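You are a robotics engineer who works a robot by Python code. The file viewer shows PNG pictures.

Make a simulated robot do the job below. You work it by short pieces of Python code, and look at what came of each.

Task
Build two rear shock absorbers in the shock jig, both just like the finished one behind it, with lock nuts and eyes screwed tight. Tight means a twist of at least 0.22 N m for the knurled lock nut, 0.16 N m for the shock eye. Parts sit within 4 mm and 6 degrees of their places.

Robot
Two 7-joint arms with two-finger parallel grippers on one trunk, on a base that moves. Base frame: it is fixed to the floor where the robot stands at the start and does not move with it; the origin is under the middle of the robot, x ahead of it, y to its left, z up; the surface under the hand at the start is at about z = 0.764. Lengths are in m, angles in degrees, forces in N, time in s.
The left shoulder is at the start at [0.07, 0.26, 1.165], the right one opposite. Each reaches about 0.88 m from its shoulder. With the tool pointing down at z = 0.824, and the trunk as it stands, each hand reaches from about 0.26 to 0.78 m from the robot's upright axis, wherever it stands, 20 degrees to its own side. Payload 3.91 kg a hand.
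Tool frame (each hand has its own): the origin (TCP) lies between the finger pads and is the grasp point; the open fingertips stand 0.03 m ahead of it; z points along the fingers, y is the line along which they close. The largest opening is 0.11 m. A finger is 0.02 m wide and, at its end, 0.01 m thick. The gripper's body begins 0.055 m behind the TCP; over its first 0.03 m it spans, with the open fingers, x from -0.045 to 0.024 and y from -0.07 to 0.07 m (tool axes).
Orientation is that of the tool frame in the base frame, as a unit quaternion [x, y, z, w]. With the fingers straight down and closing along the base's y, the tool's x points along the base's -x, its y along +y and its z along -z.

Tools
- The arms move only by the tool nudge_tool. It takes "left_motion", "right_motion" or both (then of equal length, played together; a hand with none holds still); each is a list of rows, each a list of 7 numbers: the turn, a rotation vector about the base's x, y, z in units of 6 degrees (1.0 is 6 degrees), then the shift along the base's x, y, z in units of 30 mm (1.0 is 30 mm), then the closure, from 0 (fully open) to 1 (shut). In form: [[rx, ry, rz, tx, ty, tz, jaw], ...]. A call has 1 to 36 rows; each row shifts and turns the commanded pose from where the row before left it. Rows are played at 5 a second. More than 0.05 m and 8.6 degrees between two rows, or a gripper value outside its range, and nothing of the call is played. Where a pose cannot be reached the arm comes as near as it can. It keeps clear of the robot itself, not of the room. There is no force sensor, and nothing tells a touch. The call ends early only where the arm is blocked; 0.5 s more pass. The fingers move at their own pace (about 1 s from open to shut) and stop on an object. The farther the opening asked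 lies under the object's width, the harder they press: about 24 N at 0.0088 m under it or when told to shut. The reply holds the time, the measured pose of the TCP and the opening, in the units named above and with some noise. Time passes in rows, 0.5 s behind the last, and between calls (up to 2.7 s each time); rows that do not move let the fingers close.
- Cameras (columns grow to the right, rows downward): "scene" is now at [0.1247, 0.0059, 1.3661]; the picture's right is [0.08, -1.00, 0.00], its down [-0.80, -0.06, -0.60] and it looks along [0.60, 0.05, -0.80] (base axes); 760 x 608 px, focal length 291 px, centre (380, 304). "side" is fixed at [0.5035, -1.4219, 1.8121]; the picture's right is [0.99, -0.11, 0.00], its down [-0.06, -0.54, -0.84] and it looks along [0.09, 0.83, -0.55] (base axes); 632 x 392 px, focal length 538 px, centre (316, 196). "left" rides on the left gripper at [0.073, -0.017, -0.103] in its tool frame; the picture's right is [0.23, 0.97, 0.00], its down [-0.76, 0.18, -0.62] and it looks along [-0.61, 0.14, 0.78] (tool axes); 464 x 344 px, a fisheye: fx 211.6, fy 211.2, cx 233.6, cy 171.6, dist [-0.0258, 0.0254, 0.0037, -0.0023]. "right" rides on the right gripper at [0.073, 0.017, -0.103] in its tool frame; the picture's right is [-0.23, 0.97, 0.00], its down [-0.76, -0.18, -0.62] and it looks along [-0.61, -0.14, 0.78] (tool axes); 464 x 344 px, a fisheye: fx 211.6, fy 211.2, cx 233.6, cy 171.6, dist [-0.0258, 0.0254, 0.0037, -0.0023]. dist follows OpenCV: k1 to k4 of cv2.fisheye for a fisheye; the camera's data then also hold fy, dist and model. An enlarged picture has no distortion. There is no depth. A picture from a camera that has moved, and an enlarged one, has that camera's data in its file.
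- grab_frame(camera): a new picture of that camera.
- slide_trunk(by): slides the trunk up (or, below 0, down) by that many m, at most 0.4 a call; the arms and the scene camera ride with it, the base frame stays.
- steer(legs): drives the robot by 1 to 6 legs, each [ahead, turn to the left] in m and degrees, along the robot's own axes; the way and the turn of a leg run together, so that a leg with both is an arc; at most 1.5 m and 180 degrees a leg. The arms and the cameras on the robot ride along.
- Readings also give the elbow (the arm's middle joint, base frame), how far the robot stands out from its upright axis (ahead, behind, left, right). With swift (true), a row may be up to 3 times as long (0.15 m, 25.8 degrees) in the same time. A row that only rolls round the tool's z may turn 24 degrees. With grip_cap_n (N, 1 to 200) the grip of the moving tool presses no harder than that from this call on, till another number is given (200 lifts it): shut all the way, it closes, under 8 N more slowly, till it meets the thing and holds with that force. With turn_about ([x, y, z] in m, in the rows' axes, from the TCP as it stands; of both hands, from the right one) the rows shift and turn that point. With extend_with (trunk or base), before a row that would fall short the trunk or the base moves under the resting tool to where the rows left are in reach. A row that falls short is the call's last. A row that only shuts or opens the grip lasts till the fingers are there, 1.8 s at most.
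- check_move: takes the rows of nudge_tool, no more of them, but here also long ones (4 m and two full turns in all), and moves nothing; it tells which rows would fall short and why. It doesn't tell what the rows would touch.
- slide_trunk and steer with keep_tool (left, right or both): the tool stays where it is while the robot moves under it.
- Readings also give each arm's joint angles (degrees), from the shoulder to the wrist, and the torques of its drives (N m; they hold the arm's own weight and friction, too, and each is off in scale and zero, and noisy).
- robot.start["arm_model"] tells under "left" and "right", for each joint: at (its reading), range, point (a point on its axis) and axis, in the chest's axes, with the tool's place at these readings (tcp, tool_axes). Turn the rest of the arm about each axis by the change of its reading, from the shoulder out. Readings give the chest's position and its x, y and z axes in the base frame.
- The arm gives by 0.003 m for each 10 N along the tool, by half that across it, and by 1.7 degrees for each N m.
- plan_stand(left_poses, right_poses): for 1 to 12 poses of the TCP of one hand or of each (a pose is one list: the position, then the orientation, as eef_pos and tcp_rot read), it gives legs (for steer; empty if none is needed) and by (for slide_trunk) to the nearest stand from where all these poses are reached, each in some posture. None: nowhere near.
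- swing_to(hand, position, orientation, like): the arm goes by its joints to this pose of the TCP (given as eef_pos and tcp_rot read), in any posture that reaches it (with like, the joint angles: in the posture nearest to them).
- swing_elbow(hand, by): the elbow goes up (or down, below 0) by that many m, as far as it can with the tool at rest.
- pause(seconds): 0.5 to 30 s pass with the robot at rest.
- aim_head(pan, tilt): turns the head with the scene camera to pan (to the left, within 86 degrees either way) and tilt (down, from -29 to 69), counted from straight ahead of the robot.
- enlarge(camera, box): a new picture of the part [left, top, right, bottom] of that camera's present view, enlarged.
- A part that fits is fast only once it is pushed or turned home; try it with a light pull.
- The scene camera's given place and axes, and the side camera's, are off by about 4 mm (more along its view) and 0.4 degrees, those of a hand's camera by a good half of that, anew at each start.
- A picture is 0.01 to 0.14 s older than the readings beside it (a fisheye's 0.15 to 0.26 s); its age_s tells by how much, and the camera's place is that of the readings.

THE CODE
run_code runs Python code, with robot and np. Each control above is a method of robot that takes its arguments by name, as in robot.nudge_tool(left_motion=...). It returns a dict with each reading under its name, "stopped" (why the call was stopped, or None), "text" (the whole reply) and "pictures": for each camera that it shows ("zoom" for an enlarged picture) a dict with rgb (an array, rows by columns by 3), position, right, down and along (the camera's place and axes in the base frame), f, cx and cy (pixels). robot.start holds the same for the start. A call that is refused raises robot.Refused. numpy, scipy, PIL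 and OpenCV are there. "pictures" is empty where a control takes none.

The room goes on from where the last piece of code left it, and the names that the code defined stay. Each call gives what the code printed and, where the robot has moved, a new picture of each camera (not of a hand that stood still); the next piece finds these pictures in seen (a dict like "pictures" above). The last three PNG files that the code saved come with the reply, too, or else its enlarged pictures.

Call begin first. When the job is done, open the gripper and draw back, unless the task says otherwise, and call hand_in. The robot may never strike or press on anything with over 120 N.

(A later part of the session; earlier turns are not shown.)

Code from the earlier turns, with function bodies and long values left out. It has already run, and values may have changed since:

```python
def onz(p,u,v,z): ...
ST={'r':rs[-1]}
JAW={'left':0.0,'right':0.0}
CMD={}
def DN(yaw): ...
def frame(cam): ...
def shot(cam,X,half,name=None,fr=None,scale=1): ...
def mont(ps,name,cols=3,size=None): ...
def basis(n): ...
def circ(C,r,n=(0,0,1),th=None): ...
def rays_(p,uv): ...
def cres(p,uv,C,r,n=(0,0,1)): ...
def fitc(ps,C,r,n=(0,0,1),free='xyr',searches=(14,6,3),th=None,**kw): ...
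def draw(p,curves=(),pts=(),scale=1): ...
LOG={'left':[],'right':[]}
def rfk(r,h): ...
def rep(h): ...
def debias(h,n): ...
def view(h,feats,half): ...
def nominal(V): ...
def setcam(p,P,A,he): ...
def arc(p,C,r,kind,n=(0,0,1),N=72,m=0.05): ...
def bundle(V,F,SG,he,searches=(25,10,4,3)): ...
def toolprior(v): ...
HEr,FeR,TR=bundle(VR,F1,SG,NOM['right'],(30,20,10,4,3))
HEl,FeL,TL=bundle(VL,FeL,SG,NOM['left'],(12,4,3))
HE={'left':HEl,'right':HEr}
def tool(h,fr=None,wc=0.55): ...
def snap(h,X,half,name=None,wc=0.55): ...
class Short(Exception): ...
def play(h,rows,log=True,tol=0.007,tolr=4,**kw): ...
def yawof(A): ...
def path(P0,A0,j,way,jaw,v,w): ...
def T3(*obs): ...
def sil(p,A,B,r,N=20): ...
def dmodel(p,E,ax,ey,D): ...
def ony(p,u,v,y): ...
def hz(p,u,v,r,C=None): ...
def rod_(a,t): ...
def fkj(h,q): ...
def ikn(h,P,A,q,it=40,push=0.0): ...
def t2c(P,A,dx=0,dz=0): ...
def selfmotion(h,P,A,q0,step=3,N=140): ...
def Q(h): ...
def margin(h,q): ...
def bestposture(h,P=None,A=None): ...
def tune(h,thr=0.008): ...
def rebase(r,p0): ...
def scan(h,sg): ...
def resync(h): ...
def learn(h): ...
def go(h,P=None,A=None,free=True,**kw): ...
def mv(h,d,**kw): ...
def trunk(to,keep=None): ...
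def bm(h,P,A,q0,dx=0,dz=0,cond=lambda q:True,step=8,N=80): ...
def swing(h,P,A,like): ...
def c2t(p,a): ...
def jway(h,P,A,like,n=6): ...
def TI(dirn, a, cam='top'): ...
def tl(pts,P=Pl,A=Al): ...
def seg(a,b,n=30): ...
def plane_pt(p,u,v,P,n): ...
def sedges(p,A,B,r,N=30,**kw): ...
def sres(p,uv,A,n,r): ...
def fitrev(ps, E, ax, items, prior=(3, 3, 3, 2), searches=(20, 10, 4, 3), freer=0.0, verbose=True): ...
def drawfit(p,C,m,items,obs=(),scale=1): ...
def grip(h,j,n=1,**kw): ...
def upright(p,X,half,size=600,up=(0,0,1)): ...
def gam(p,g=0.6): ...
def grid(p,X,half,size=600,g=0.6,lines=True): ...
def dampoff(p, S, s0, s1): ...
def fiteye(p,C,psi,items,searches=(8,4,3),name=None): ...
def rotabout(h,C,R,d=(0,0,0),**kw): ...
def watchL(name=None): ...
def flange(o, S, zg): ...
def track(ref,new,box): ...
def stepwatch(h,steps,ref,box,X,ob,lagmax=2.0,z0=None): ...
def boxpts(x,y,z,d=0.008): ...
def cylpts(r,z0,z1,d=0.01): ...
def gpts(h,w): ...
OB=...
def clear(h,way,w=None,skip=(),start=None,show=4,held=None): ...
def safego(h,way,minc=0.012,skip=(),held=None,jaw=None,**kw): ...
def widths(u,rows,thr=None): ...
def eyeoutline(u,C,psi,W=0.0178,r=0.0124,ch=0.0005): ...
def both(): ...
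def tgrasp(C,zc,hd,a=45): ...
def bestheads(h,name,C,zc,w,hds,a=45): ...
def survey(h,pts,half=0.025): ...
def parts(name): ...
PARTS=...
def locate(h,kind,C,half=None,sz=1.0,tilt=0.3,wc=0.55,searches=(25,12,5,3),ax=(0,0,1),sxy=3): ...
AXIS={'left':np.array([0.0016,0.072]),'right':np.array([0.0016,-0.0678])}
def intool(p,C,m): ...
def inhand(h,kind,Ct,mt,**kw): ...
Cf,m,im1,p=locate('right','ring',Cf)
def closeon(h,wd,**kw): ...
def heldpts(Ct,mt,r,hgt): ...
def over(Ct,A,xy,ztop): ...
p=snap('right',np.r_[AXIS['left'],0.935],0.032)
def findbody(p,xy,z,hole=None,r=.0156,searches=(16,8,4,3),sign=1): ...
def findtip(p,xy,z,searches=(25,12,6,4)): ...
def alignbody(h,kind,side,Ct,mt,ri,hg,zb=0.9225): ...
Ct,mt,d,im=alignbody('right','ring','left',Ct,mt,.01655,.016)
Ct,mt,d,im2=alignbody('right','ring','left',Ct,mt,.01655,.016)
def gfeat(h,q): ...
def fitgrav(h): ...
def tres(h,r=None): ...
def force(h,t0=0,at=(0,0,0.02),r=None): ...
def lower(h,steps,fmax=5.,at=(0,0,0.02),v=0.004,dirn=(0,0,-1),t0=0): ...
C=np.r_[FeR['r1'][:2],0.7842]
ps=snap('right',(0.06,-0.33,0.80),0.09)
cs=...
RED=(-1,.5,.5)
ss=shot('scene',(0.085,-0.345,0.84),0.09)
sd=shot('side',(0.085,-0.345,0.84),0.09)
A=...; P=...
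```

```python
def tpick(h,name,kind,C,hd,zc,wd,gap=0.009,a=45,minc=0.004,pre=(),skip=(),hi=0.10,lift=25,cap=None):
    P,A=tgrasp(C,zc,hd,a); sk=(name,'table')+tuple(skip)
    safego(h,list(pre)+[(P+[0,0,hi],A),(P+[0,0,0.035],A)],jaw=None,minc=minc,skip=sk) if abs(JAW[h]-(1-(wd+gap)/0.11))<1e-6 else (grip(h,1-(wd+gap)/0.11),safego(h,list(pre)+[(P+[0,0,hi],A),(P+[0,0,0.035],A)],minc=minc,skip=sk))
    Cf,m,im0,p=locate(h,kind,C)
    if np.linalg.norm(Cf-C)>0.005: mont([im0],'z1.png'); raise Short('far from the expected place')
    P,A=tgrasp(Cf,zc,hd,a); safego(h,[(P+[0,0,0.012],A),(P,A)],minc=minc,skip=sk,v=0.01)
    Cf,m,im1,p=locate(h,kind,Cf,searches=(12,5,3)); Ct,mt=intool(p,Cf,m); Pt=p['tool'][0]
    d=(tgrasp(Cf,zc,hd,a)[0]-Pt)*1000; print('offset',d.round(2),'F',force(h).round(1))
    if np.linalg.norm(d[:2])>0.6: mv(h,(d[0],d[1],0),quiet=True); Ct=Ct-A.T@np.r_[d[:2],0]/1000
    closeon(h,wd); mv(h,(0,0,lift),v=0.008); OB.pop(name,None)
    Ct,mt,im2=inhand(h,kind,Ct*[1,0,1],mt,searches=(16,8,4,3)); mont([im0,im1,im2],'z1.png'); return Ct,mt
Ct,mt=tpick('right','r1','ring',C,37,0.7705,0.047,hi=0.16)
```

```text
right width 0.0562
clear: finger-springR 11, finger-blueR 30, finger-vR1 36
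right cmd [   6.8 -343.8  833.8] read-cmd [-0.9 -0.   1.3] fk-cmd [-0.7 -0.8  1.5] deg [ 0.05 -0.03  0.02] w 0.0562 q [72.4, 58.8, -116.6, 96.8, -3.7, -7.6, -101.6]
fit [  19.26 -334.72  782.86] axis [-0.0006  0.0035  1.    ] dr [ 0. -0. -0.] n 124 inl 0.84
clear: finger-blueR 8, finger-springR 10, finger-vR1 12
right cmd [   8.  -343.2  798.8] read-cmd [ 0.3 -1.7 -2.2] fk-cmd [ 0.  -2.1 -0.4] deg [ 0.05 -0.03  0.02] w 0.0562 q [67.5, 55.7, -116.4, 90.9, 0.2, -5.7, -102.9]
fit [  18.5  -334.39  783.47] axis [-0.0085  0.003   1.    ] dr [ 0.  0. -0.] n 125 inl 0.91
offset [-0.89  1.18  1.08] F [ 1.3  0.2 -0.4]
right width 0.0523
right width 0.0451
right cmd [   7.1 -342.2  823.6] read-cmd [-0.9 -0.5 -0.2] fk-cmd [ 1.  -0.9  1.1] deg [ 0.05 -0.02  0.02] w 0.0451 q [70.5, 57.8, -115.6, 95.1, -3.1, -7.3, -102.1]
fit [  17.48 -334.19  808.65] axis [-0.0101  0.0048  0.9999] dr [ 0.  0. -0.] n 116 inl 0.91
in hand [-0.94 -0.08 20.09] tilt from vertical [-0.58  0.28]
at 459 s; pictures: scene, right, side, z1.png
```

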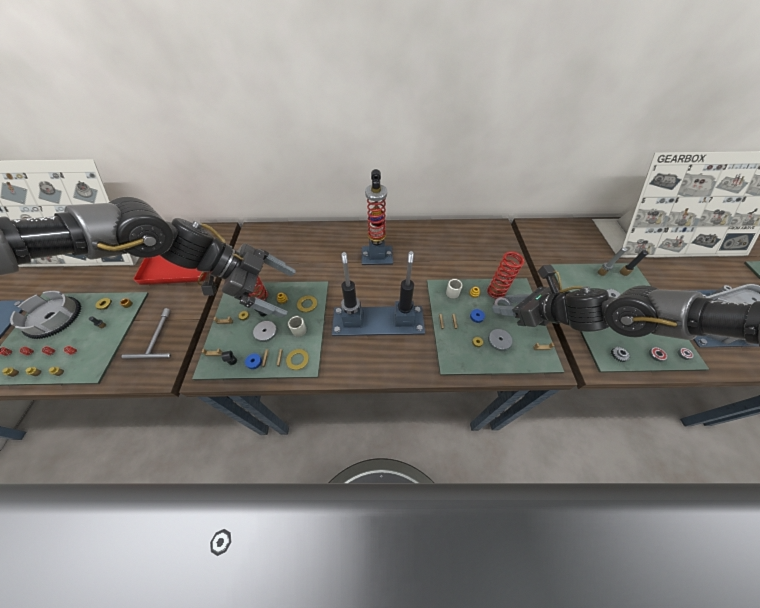

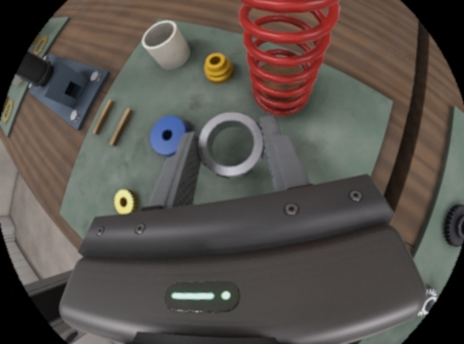

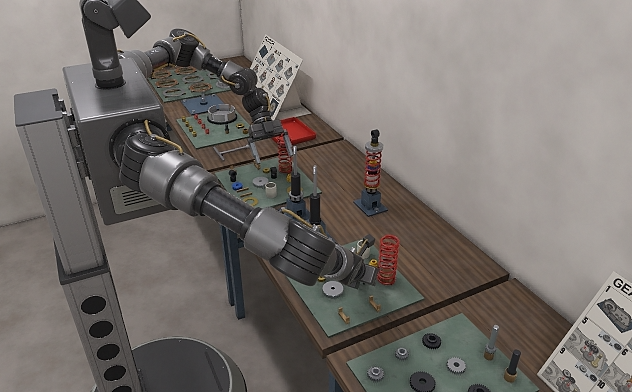

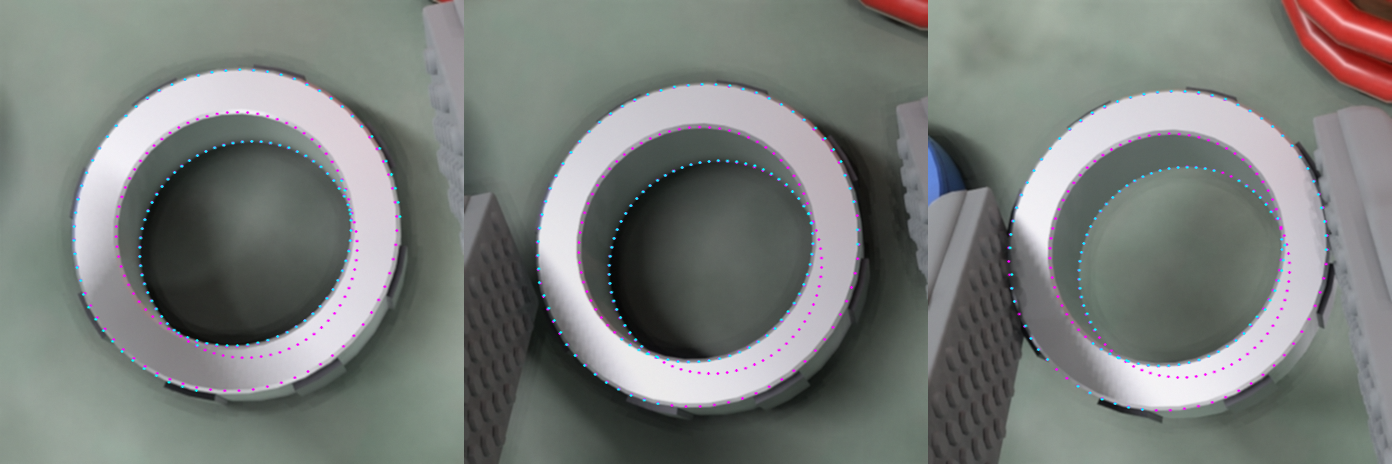

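```python
def toring(h,kind,side,Ct,mt,hd,ro,ri,hg,pre=(),a=45):
    H=heldpts(Ct,mt,ro,hg); A=TI(hd,a)
    safego(h,list(pre)+[(over(Ct,A,AXIS[side],1.045+hg),A)],held=H,minc=0.008)
    safego(h,[(over(Ct,A,AXIS[side],0.932+hg),A)],v=0.015,minc=0.008)
    ims=[]
    Ct,mt,d,im=alignbody(h,kind,side,Ct,mt,ri,hg); ims.append(im)
    if np.linalg.norm(d[:2])>4: mont(ims,'z1.png'); raise Short('far')
    mv(h,(d[0],d[1],d[2]+3.5),v=0.004,quiet=True)
    for i in range(3):
        Ct,mt,d,im=alignbody(h,kind,side,Ct,mt,ri,hg); ims.append(im)
        if np.linalg.norm(d[:2])<0.45: break
        mv(h,(0.8*d[0],0.8*d[1],0),quiet=True)
    mont(ims,'z1.png',4); return Ct,mt,d
P,A=CMD['right']
Ct,mt,d=toring('right','ring','right',Ct,mt,70,.0235,.01655,.016,pre=[(P+[-0.01,0,0.13],None),((-0.03,-0.22,1.07),TI(60,45))])
```

```text
clear: finger-springR 12, held-rodR 18, held-springR 20
right cmd [  -3.   -80.6 1075.9] read-cmd [1.8 0.2 1.4] fk-cmd [2.4 0.7 0.3] deg [-0.21 -0.05 -0.08] w 0.0451 q [97.4, 36.6, -103.0, 110.4, -35.1, 0.0, -86.5]
clear: finger-bodyR 13, finger-rodR 17, body-rodR 30
right cmd [ -3.  -80.6 962.9] read-cmd [-0.4 -0.2  0.6] fk-cmd [-0.3 -0.4  1.7] deg [-0.21 -0.05 -0.08] w 0.0451 q [84.3, 35.2, -107.1, 104.5, -26.3, -5.1, -98.6]
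fit [  1.45 -68.01 948.26] axis [-0.0083 -0.001   1.    ] dr [ 0.  0. -0.] n 101 inl 0.91
body [  0.76 -66.97 922.5 ] res 0.058 n 50
in hand [-0.98 -0.03 20.07] tilt [-0.48 -0.06] move by [-0.82  1.02 -9.76]
fit [  0.52 -67.11 942.1 ] axis [-0.0104  0.0006  0.9999] dr [ 0.  0. -0.] n 104 inl 0.92
body [  0.98 -67.41 922.5 ] res 0.043 n 47
in hand [-0.98 -0.06 20.09] tilt [-0.6   0.03] move by [ 0.29 -0.29 -3.6 ]
at 467 s; pictures: scene, right, side, z1.png
```

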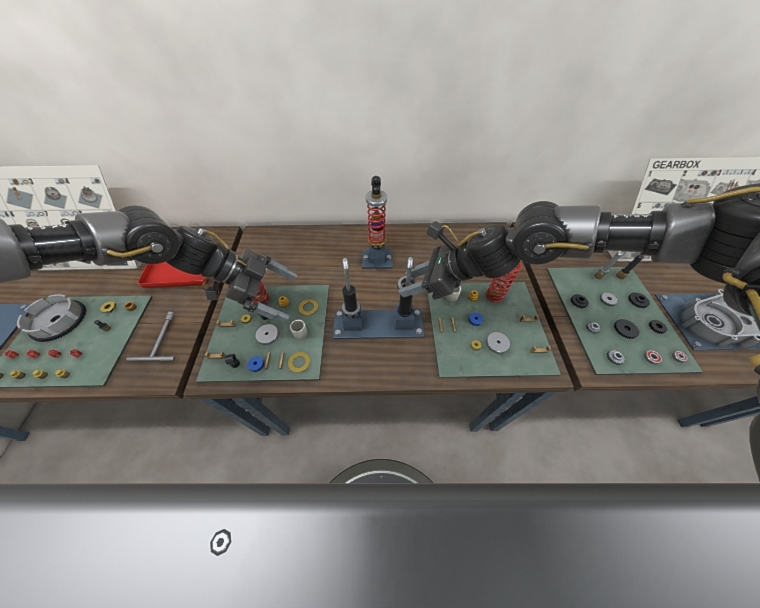

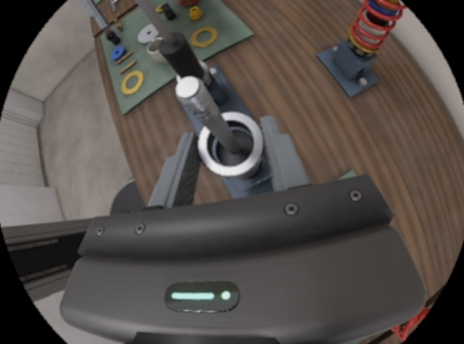

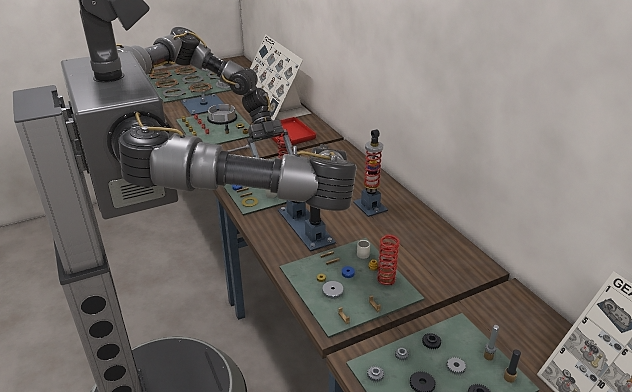

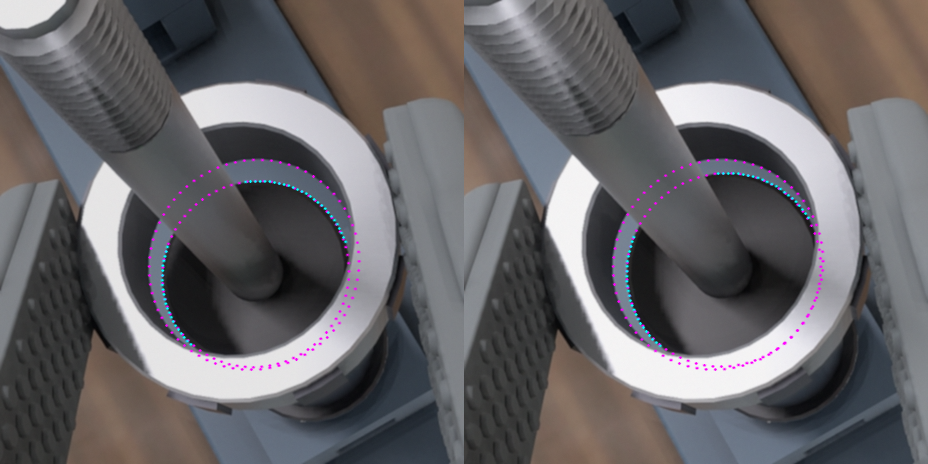

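```python
z0=CMD['right'][0][2]
hit=lower('right',[(0.2,-0.2,-2.5),2,2,3,5,10]); print(hit)
if not hit: hit=lower('right',[15,15,15,15],v=0.006); print(hit)
if not hit: hit=lower('right',[5,2,1.5,1.5,1.5,1.5,1.5]); print(hit,(z0-CMD['right'][0][2])*1000)
def release(h,w,back=0.06,up=0.13,minc=0.004,skip=()):
    grip(h,1-(w-0.006)/0.11); grip(h,1-w/0.11); P,A=CMD[h]
    safego(h,[(P+[0,0,0.025],None),(P+[0,0,0.05]-back*A[:,2],None),(P+[0,0,0.05+up]-back*A[:,2],None)],minc=minc,v=0.02,skip=skip)
if (z0-CMD['right'][0][2])>0.09:
    OB['ringR']=(0.0016,-0.068,0.0235,0.850); mv('right',(0,0,1),quiet=True); release('right',0.064)
    X=np.r_[0.0016,0.002,0.86]; mont([grid(shot('scene',X,0.12),X,0.11,700)],'z1.png')
```

```text
z 954.2 F [-0.6 -0.9 -0.2] dz_fk 0.9
z 952.2 F [-0.1 -1.2  0. ] dz_fk 1.6
z 950.2 F [ 0.1 -1.1 -0. ] dz_fk 0.8
z 947.2 F [ 0.1 -1.1  0.2] dz_fk 1.6
z 942.2 F [-0.  -0.6 -0.6] dz_fk 1.6
z 932.2 F [ 0.  -0.7 -0.9] dz_fk 1.5
False
z 917.2 F [ 0.7  0.4 -1.5] dz_fk 1.9
z 902.2 F [ 0.5 -0.2 -0.2] dz_fk 1.8
z 887.2 F [ 1.   0.5 -1.2] dz_fk 2.2
z 872.2 F [-0.8 -2.   0.7] dz_fk 1.8
False
z 867.2 F [ 1.5 -0.1 -0.7] dz_fk 1.6
z 865.2 F [ 2.3  0.6 -1.6] dz_fk 0.8
z 863.7 F [ 1.7 -0.3  0.1] dz_fk 1.2
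z 862.2 F [ 1.7 -1.1  4.8] dz_fk 2.6
z 860.7 F [ 1.2 -0.1  6.7] dz_fk 4.0
True 95.9999999999993
right width 0.0583
right width 0.0643
clear: finger-ringR 8, finger-sockR 12, finger-bodyR 15
right cmd [ -18.1 -119.6 1084.1] read-cmd [ 0.3 -0.9  1.7] fk-cmd [-0.7 -0.2  1.3] deg [ 0.01 -0.23 -0.03] w 0.0643 q [97.4, 43.5, -102.1, 114.9, -36.4, 1.2, -88.7]
at 484 s; pictures: scene, right, side, z1.png
```

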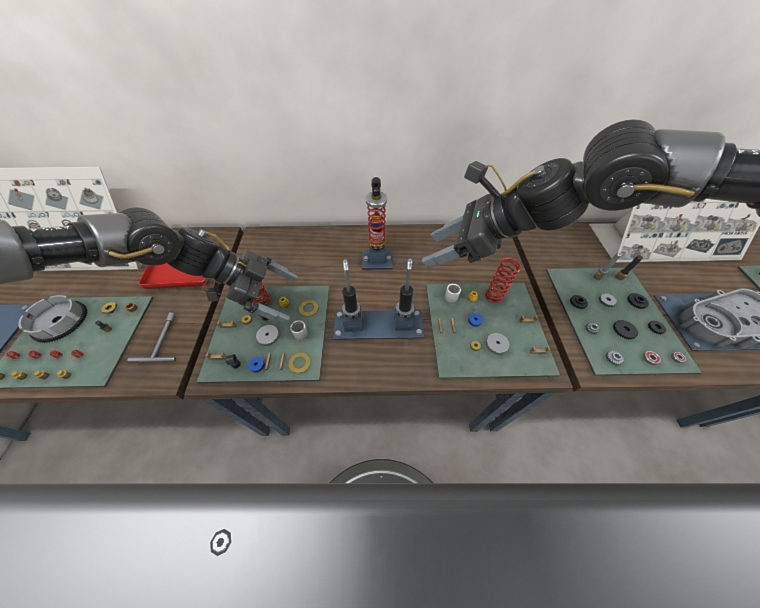

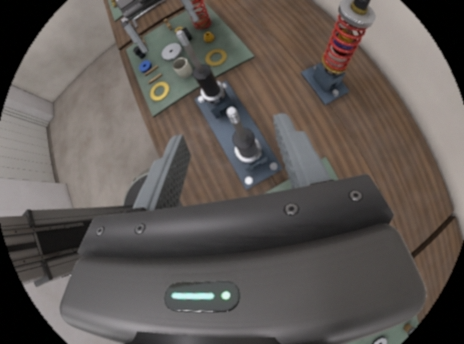

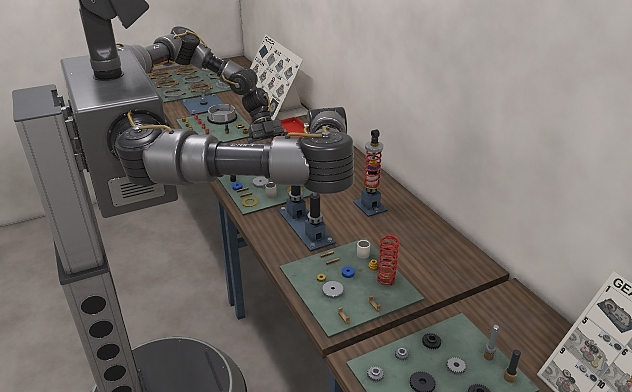

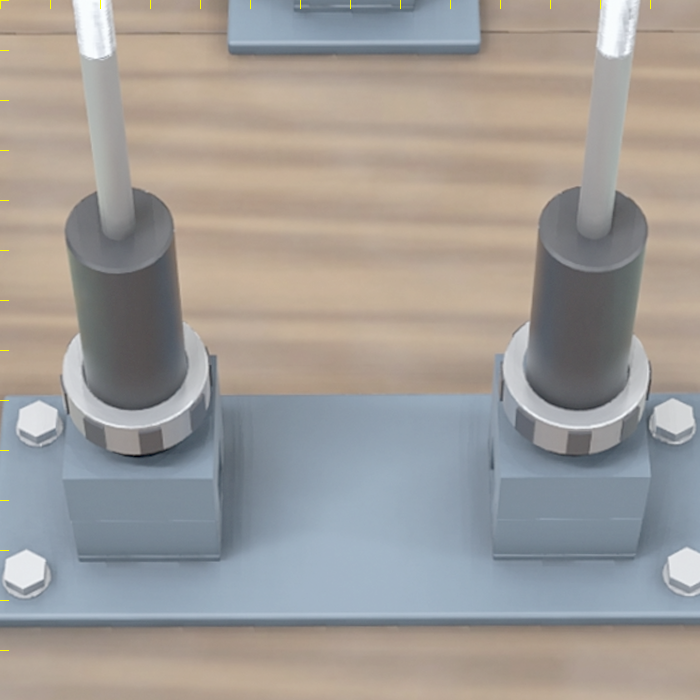

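```python
OB['springL']=(0.093,0.352,0.029,0.914)
safego('right',[((-0.04,-0.24,1.05),TI(70,30))])
C=np.r_[FeL['w2'][:2],0.7713]
safego('left',[((-0.06,0.23,1.0),DN(90)),((-0.10,0.21,0.98),DN(0)),((-0.113,0.208,0.90),DN(-80)),(np.r_[C[:2],0.83],DN(-80))],jaw=1-0.068/0.11)
Cf,m,im,p=locate('left','washer',C)
safego('left',[(np.r_[Cf[:2],0.804],DN(-80))],minc=0.003,skip=('w2',),v=0.012)
Cf,m,im2,p=locate('left','washer',Cf); print(intool(p,Cf,m))
mont([im,im2],'z1.png')
```

```text
clear: finger-rodR 55, body-rodR 132, finger-bodyR 137
right cmd [ -40. -240. 1050.] read-cmd [-0.2 -1.7  1.2] fk-cmd [-0.7 -1.3  2.5] deg [-0.09 -0.24 -0.06] w 0.0643 q [104.3, 52.3, -108.4, 114.9, -50.0, 8.7, -95.7]
clear: finger-sleeveL -1, finger-table 32, finger-w2 39
NOT MOVED every row is in reach
Traceback (most recent call last):
  File "code83", line 5, in <module>
    safego('left',[((-0.06,0.23,1.0),DN(90)),((-0.10,0.21,0.98),DN(0)),((-0.113,0.208,0.90),DN(-80)),(np.r_[C[:2],0.83],DN(-80))],jaw=1-0.068/0.11)
    ~~~~~~^^^^^^^^^^^^^^^^^^^^^^^^^^^^^^^^^^^^^^^^^^^^^^^^^^^^^^^^^^^^^^^^^^^^^^^^^^^^^^^^^^^^^^^^^^^^^^^^^^^^^^^^^^^^^^^^^^^^^^^^^^^^^^^^^^^^^^^^^
  File "code55", line 10, in safego
    if 'every' not in t or c<minc: print('NOT MOVED',t); raise Short()
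                                                         ^^^^^^^^^^^^^
Short
at 486 s; pictures: scene, right, side
```

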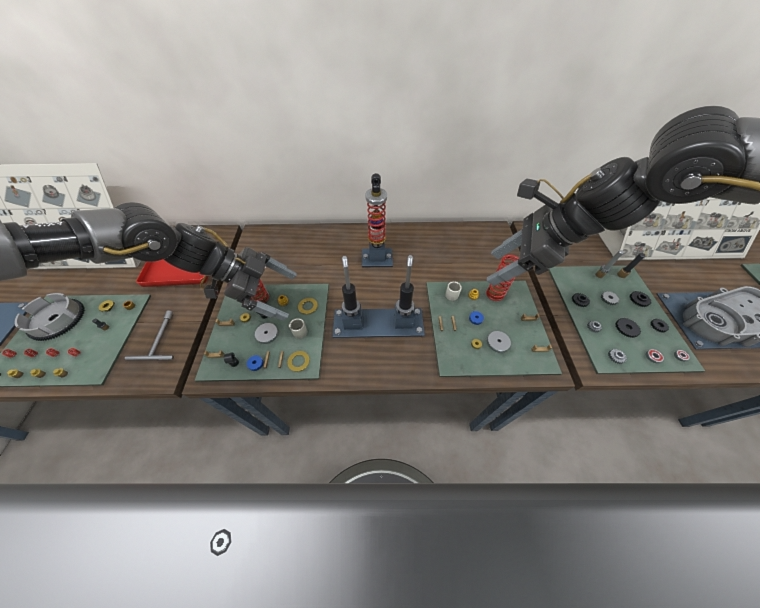

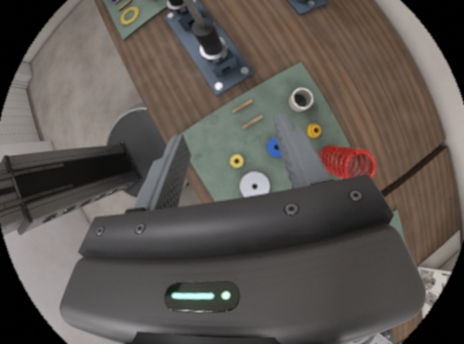

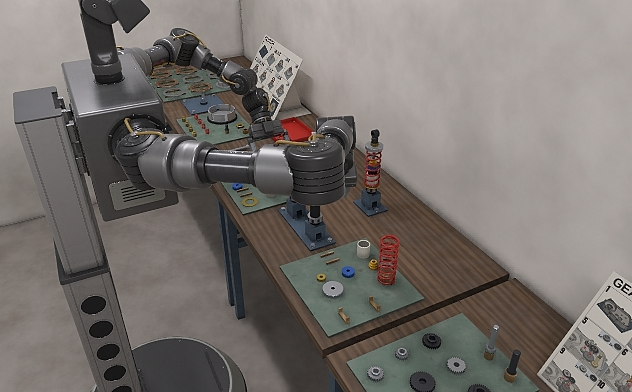

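```python
grip('left',1-0.068/0.11)
safego('left',[((-0.06,0.23,1.0),DN(90)),((-0.10,0.21,0.98),DN(0)),((-0.113,0.208,0.90),DN(-80)),(np.r_[C[:2],0.83],DN(-80))])
Cf,m,im,p=locate('left','washer',C)
safego('left',[(np.r_[Cf[:2],0.804],DN(-80))],minc=0.003,skip=('w2',),v=0.012)
Cf,m,im2,p=locate('left','washer',Cf); print(intool(p,Cf,m)); print(ST['r']['chest position'])
mont([im,im2],'z1.png')
```

```text
left width 0.068
clear: finger-sleeveL 19, finger-w2 29, finger-table 32
left cmd [-113.   208.2  830. ] read-cmd [ 0.1 -2.7  1.4] fk-cmd [ 1.2 -2.2  2.1] deg [0.1  0.23 0.33] w 0.068 q [86.7, 26.1, -124.6, 109.2, -56.4, -13.8, -88.9]
fit [-113.49  208.48  770.  ] axis [ 0.0013 -0.0024  1.    ] dr [-0.  0.] n 82 inl 1.0
clear: finger-table 6, finger-sleeveL 15, body-sleeveL 49
left cmd [-113.5  208.5  804. ] read-cmd [ 0.6 -0.6  1.5] fk-cmd [ 1.2 -1.2  2.2] deg [0.1  0.23 0.33] w 0.068 q [83.5, 25.6, -125.3, 105.9, -54.4, -15.3, -91.5]
fit [-113.71  208.82  769.89] axis [ 0.0018 -0.0018  1.    ] dr [-0.  0.] n 80 inl 1.0
(array([-0.0007,  0.0003,  0.035 ]), array([-0.0001,  0.0021, -1.    ]))
[0.1068, -0.1998, 1.2672]
at 498 s; pictures: scene, left, side, z1.png
```

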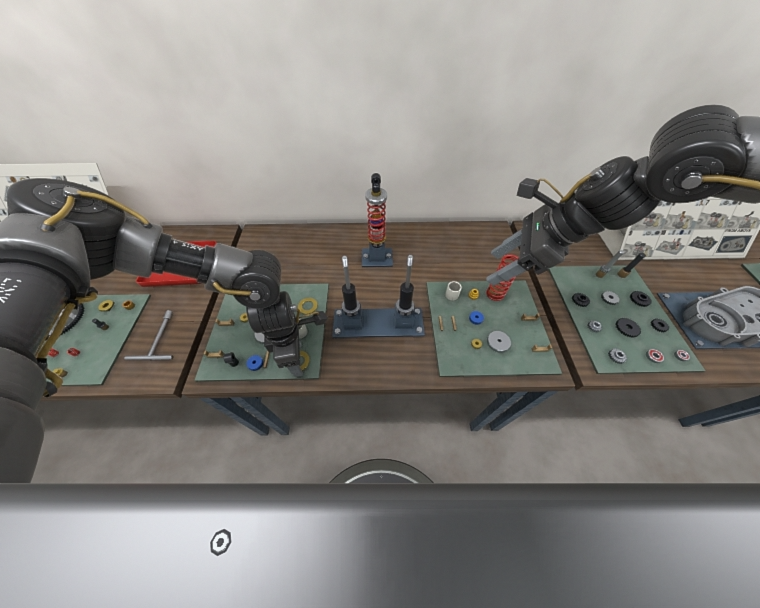

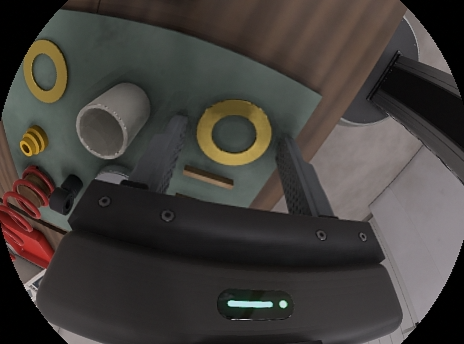

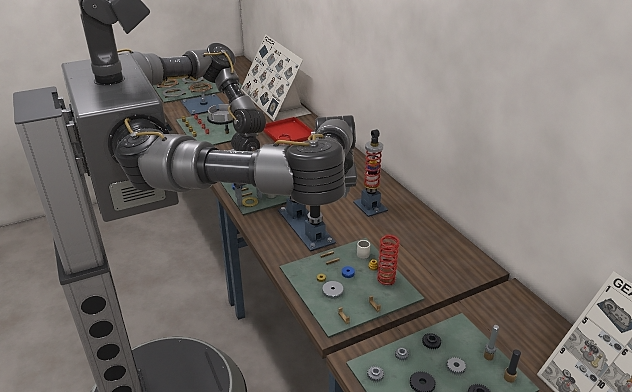

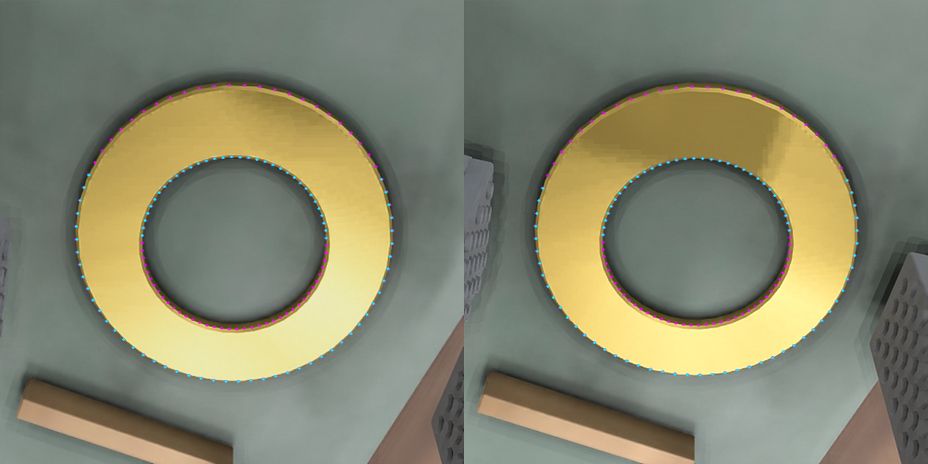

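```python
def touchdown(h,kind,C,steps,fmax=4):
    t0=None
    for s in steps:
        mv(h,(0,0,-s),v=0.002,quiet=True,settle=1); F=force(h,0,(0,0,.03)); Cf,m,im,p=locate(h,kind,C,searches=(10,5,3),wc=1.0,sz=3); zt=intool(p,Cf,m)[0]
        print('   z %.1f F %s tool %s'%(CMD[h][0][2]*1000,F.round(1),(zt*1000).round(2)))
        if F[2]>fmax: LOG[h][-1]['contact']=True; return True,Cf,zt
    return False,Cf,zt
hit,Cf,zt=touchdown('left','washer',Cf,[4,1.5,1,1,1,1,1])
```

```text
fit [-114.05  208.09  768.32] axis [ 0.0018 -0.0024  1.    ] dr [-0.  0.] n 80 inl 1.0
   z 800.4 F [-0.3  0.3  2.4] tool [ 0.19  0.64 32.05]
fit [-113.11  208.6   769.56] axis [ 0.0012 -0.0022  1.    ] dr [-0.  0.] n 82 inl 1.0
   z 798.9 F [0.1 0.2 1.9] tool [-0.19 -0.34 29.31]
fit [-113.97  208.84  768.78] axis [ 0.0013 -0.0026  1.    ] dr [-0.  0.] n 80 inl 1.0
   z 797.9 F [-0.3  0.2  2.4] tool [-0.58  0.45 29.1 ]
fit [-114.03  208.82  768.98] axis [ 0.0005 -0.0027  1.    ] dr [-0.  0.] n 80 inl 1.0
   z 796.9 F [0.7 0.8 5.3] tool [-0.6   0.58 27.89]
at 500 s; pictures: scene, left, side, 995_zoom.png, 998_zoom.png, 1001_zoom.png
```

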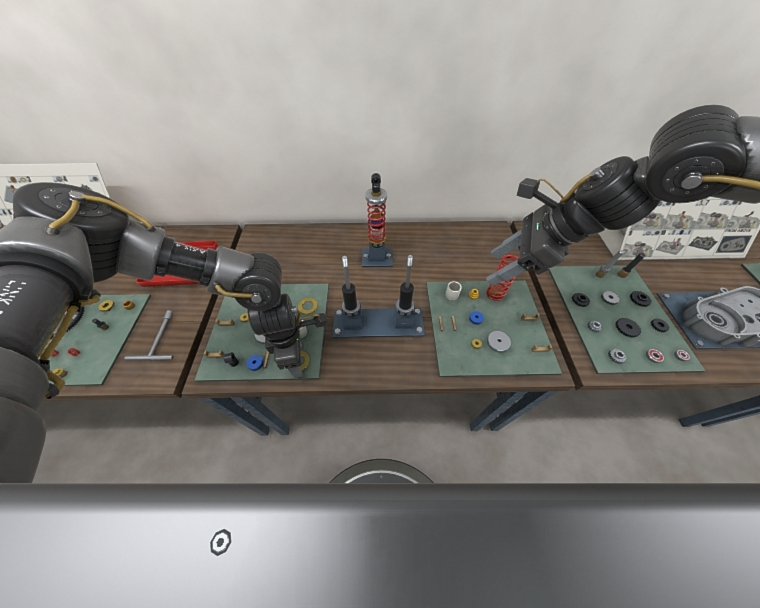

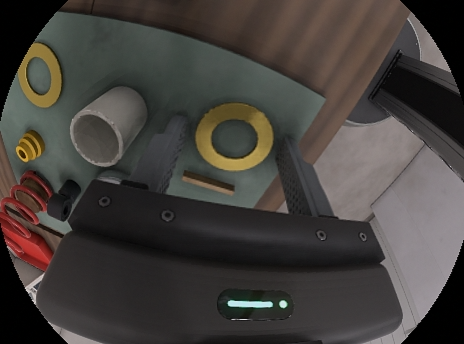

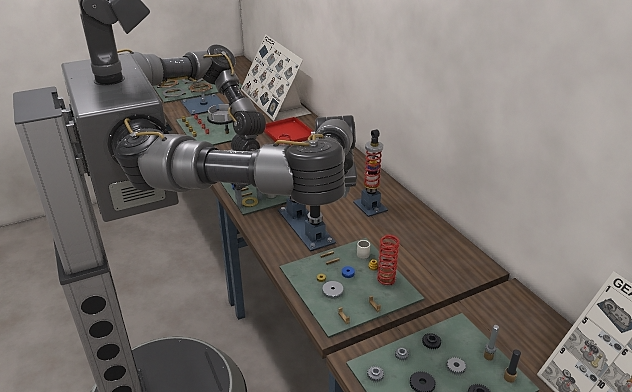

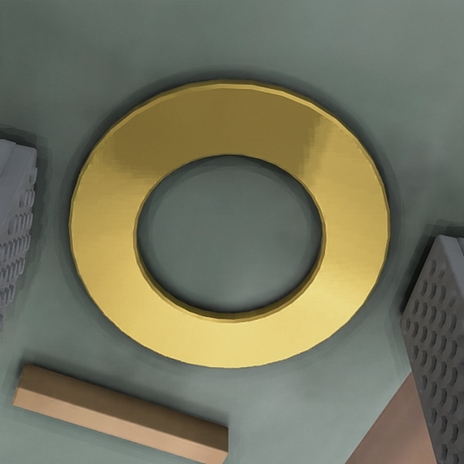

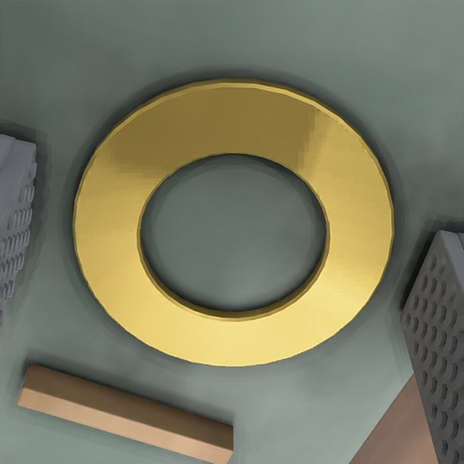

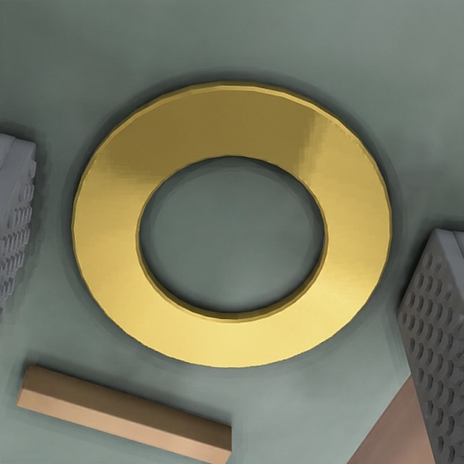

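```python
closeon('left',0.056); print(force('left',0,(0,0,.03)))
mv('left',(0,0,20),v=0.006); OB.pop('w2')
Ct,mt,im=inhand('left','washer',np.array([0,0,.028]),np.array([0,0,-1.]),searches=(16,8,4,3)); mont([im],'z1.png')
```

```text
left width 0.0608
left width 0.0545
[-0.1112  0.3438  4.6254]
left cmd [-113.3  208.3  816.9] read-cmd [ 1.4 -1.  -0.8] fk-cmd [ 0.5 -1.6  1.4] deg [-0.1   0.03 -0.16] w 0.0545 q [84.8, 26.0, -124.7, 107.8, -55.6, -15.2, -90.6]
fit [-112.87  208.73  788.72] axis [ 0.0014 -0.0025  1.    ] dr [-0.  0.] n 81 inl 0.98
in hand [-0.91 -0.01 27.8 ] tilt from vertical [ 0.08 -0.14]
at 504 s; pictures: scene, left, side, z1.png
```

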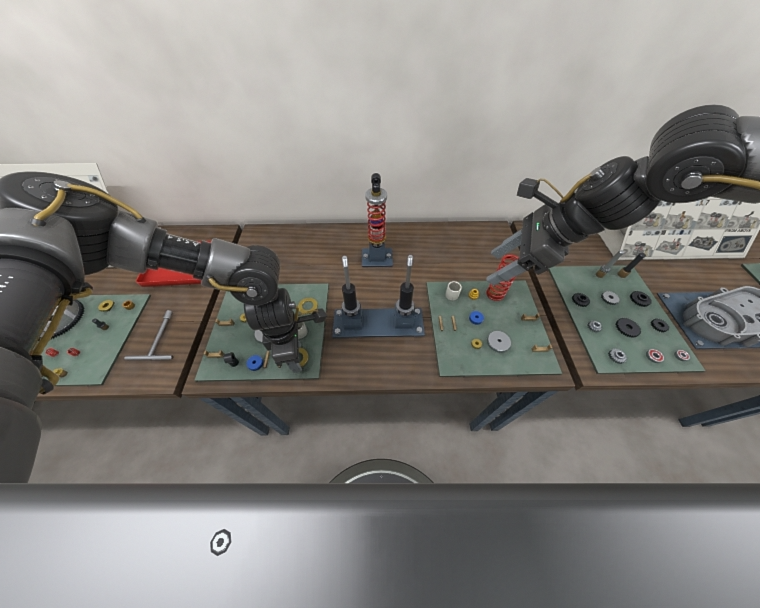

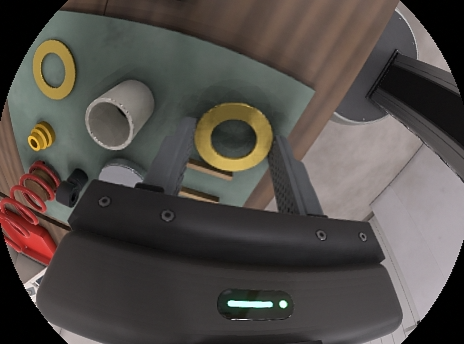

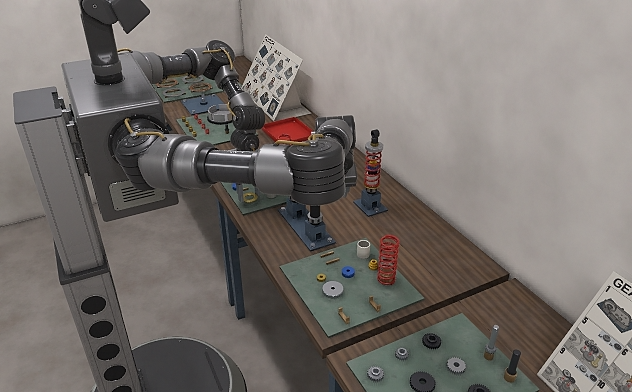

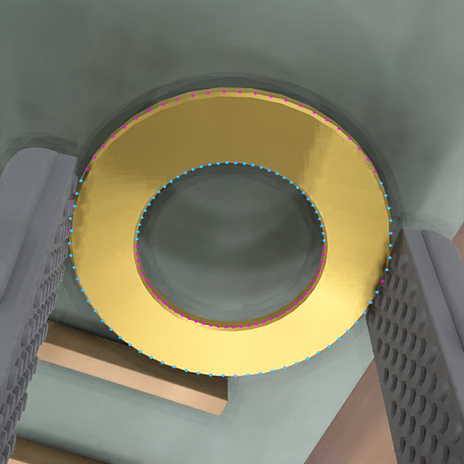

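```python
SLV=np.r_[FeL['sleeve'][:2],0.809]
H=heldpts(Ct,mt,.028,.003); A=DN(-80)
P0=CMD['left'][0]
safego('left',[(np.r_[P0[:2],0.875],A),(over(Ct,A,SLV[:2]+[-0.0,0.0],0.85),A)],held=H)
p=snap('left',SLV,0.03)
Cf,m,obs=fitrev(p,SLV,(0,0,1),[('circ',0,.0192,'far',-1),('circ',0,.0163,'near',1),('sil',-.035,-.003,.0192,-1),('circ',-.041,.0192,'near',-1)],prior=(2,2,1,.3),searches=(12,6,3))
mont([drawfit(p,Cf,m,PARTS['sleeve'],obs)],'z1.png')
```

```text
clear: held-table 18, finger-table 19, finger-sleeveL 22
left cmd [-29.2 214.7 877.8] read-cmd [ 0.1 -2.  -0.1] fk-cmd [ 0.2 -2.2  1.4] deg [-0.   -0.   -0.18] w 0.0545 q [91.4, 24.8, -121.8, 95.6, -58.8, -1.7, -99.3]
fit [-29.75 216.8  809.52] axis [-0.0009 -0.0031  1.    ] dr [ 0.  0. -0. -0.] n 98 inl 0.97
at 505 s; pictures: scene, left, side, z1.png
```

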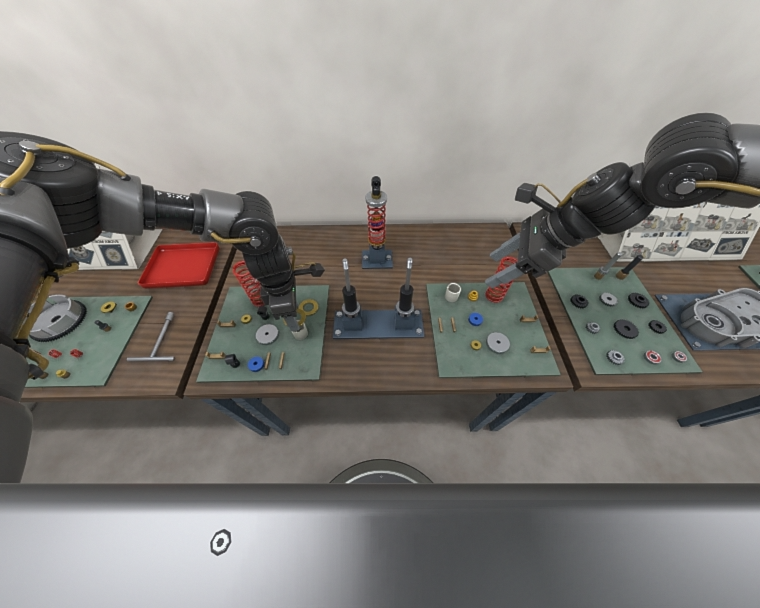

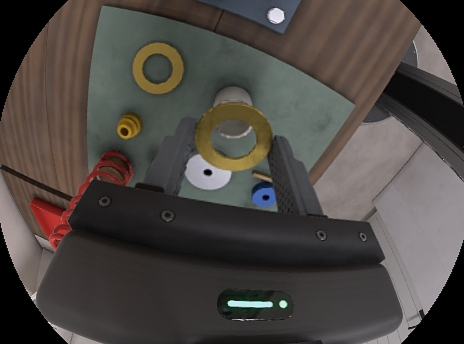

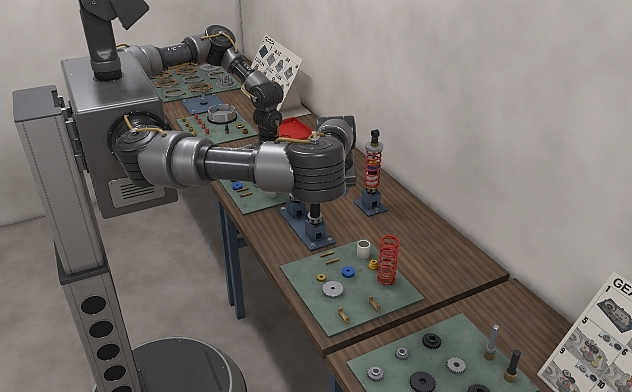

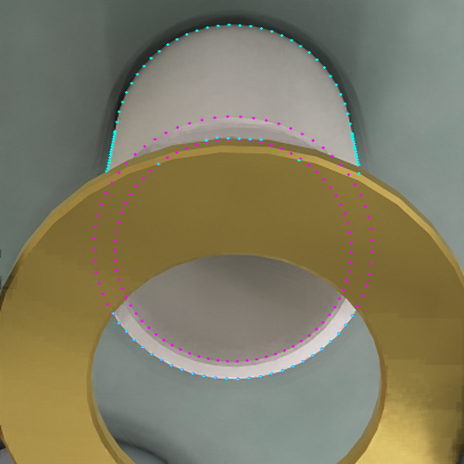

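```python
Pt,At=p['tool']; d=(Cf+[0,0,0.0025]-(Pt+At@Ct))*1000; print(d)
mv('left',d+[0,0,2.5],v=0.01); t0=tres('left')
hit=lower('left',[1,1,0.7,0.7],fmax=2.5,t0=t0,at=(0,0,.03),v=0.002)
grip('left',1-0.060/0.11); grip('left',1-0.068/0.11)
mv('left',(0,0,15),v=0.006)
Cw,m,im,p=locate('left','washer',Cf+[0,0,0.0025],tilt=2); mont([im],'z1.png')
```

```text
[ -0.4442   2.3453 -37.9193]
left cmd [-29.7 216.6 842.4] read-cmd [-0.2 -0.7 -0.4] fk-cmd [ 0.4 -0.7  0.8] deg [-0.   -0.   -0.14] w 0.0545 q [87.3, 24.1, -122.9, 91.7, -56.1, -3.4, -101.9]
z 841.4 F [-0.6  0.2  2.2] dz_fk 0.6
z 840.4 F [-0.1  0.1  1.1] dz_fk 1.6
z 839.7 F [-0.  -0.   1.9] dz_fk 1.5
z 839.0 F [-1.   0.7  5.7] dz_fk 1.7
left width 0.0595
left width 0.0676
left cmd [-29.7 216.6 854. ] read-cmd [ 1.6  0.3 -0.6] fk-cmd [0.5 0.9 1.1] deg [ 0.16 -0.02 -0.14] w 0.0676 q [88.6, 24.7, -122.4, 93.1, -57.2, -3.0, -101.3]
fit [-29.42 217.61 812.21] axis [ 0.0005 -0.0012  1.    ] dr [-0.  0.] n 82 inl 1.0
at 512 s; pictures: scene, left, side, z1.png
```

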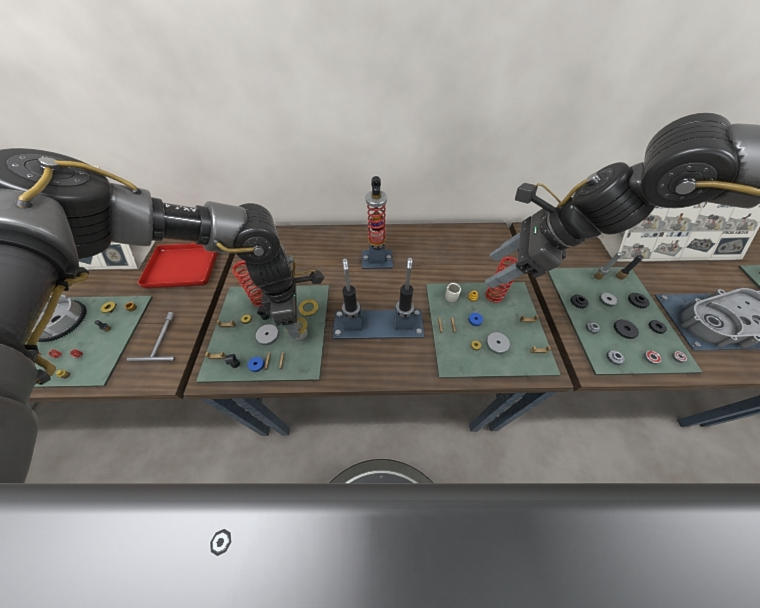

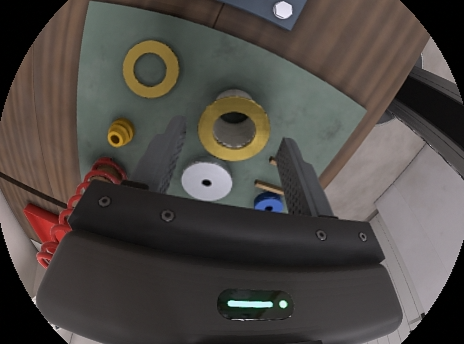

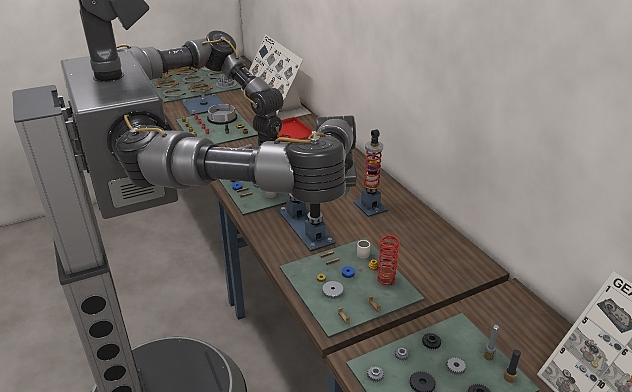

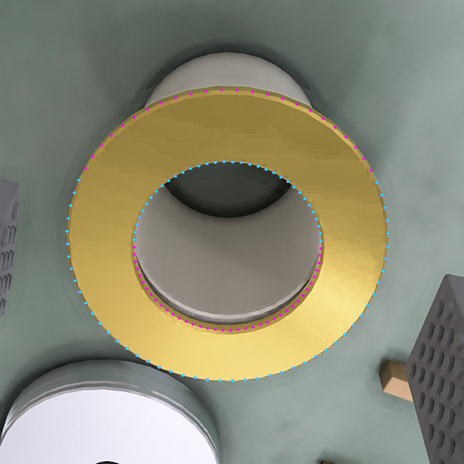

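```python
OB['wS']=(Cw[0],Cw[1],0.028,0.8125)
P0=CMD['left'][0]
Ct,mt=tpick('left','wS','washer',Cw,-65,Cw[2]-0.012,0.056,gap=0.012,pre=[(P0+[0,0,0.04],None)],hi=0.06)
```

```text
clear: finger-sleeveL 20, cam-rodL 41, cam-bodyL 52
left cmd [-35.4 230.4 863.5] read-cmd [0.6 0.8 0.7] fk-cmd [ 0.9  0.9 -0.6] deg [-0.34 -0.04  0.05] w 0.0676 q [70.5, 53.8, -110.9, 101.7, -13.7, 0.6, -116.4]
fit [-31.67 217.66 812.99] axis [0.0004 0.0011 1.    ] dr [-0.  0.] n 94 inl 1.0
clear: finger-sleeveL 13, body-eye1 37, finger-w1 42
left cmd [-37.6 230.5 828.5] read-cmd [ 1.6 -0.9  0. ] fk-cmd [ 1.4  0.5 -0.6] deg [-0.27  0.04  0.04] w 0.0676 q [66.2, 51.6, -111.1, 97.2, -10.5, 1.5, -118.9]
fit [-29.63 217.86 812.91] axis [0.0008 0.0001 1.    ] dr [-0.  0.] n 92 inl 1.0
offset [ 1.18  0.68 -0.  ] F [-0.3  1.2  1.2]
left width 0.0605
left width 0.0543
left cmd [-36.2 231.  853.5] read-cmd [ 0.2 -0.3  0.2] fk-cmd [ 0.4 -0.   2.1] deg [-0.23  0.03  0.03] w 0.0543 q [69.0, 53.5, -110.3, 100.8, -13.3, 0.6, -117.3]
fit [-30.03 217.72 837.83] axis [-0.002   0.0009  1.    ] dr [-0.  0.] n 88 inl 0.93
in hand [-0.95 -0.   21.41] tilt from vertical [-0.11  0.05]
at 520 s; pictures: scene, left, side, z1.png
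```

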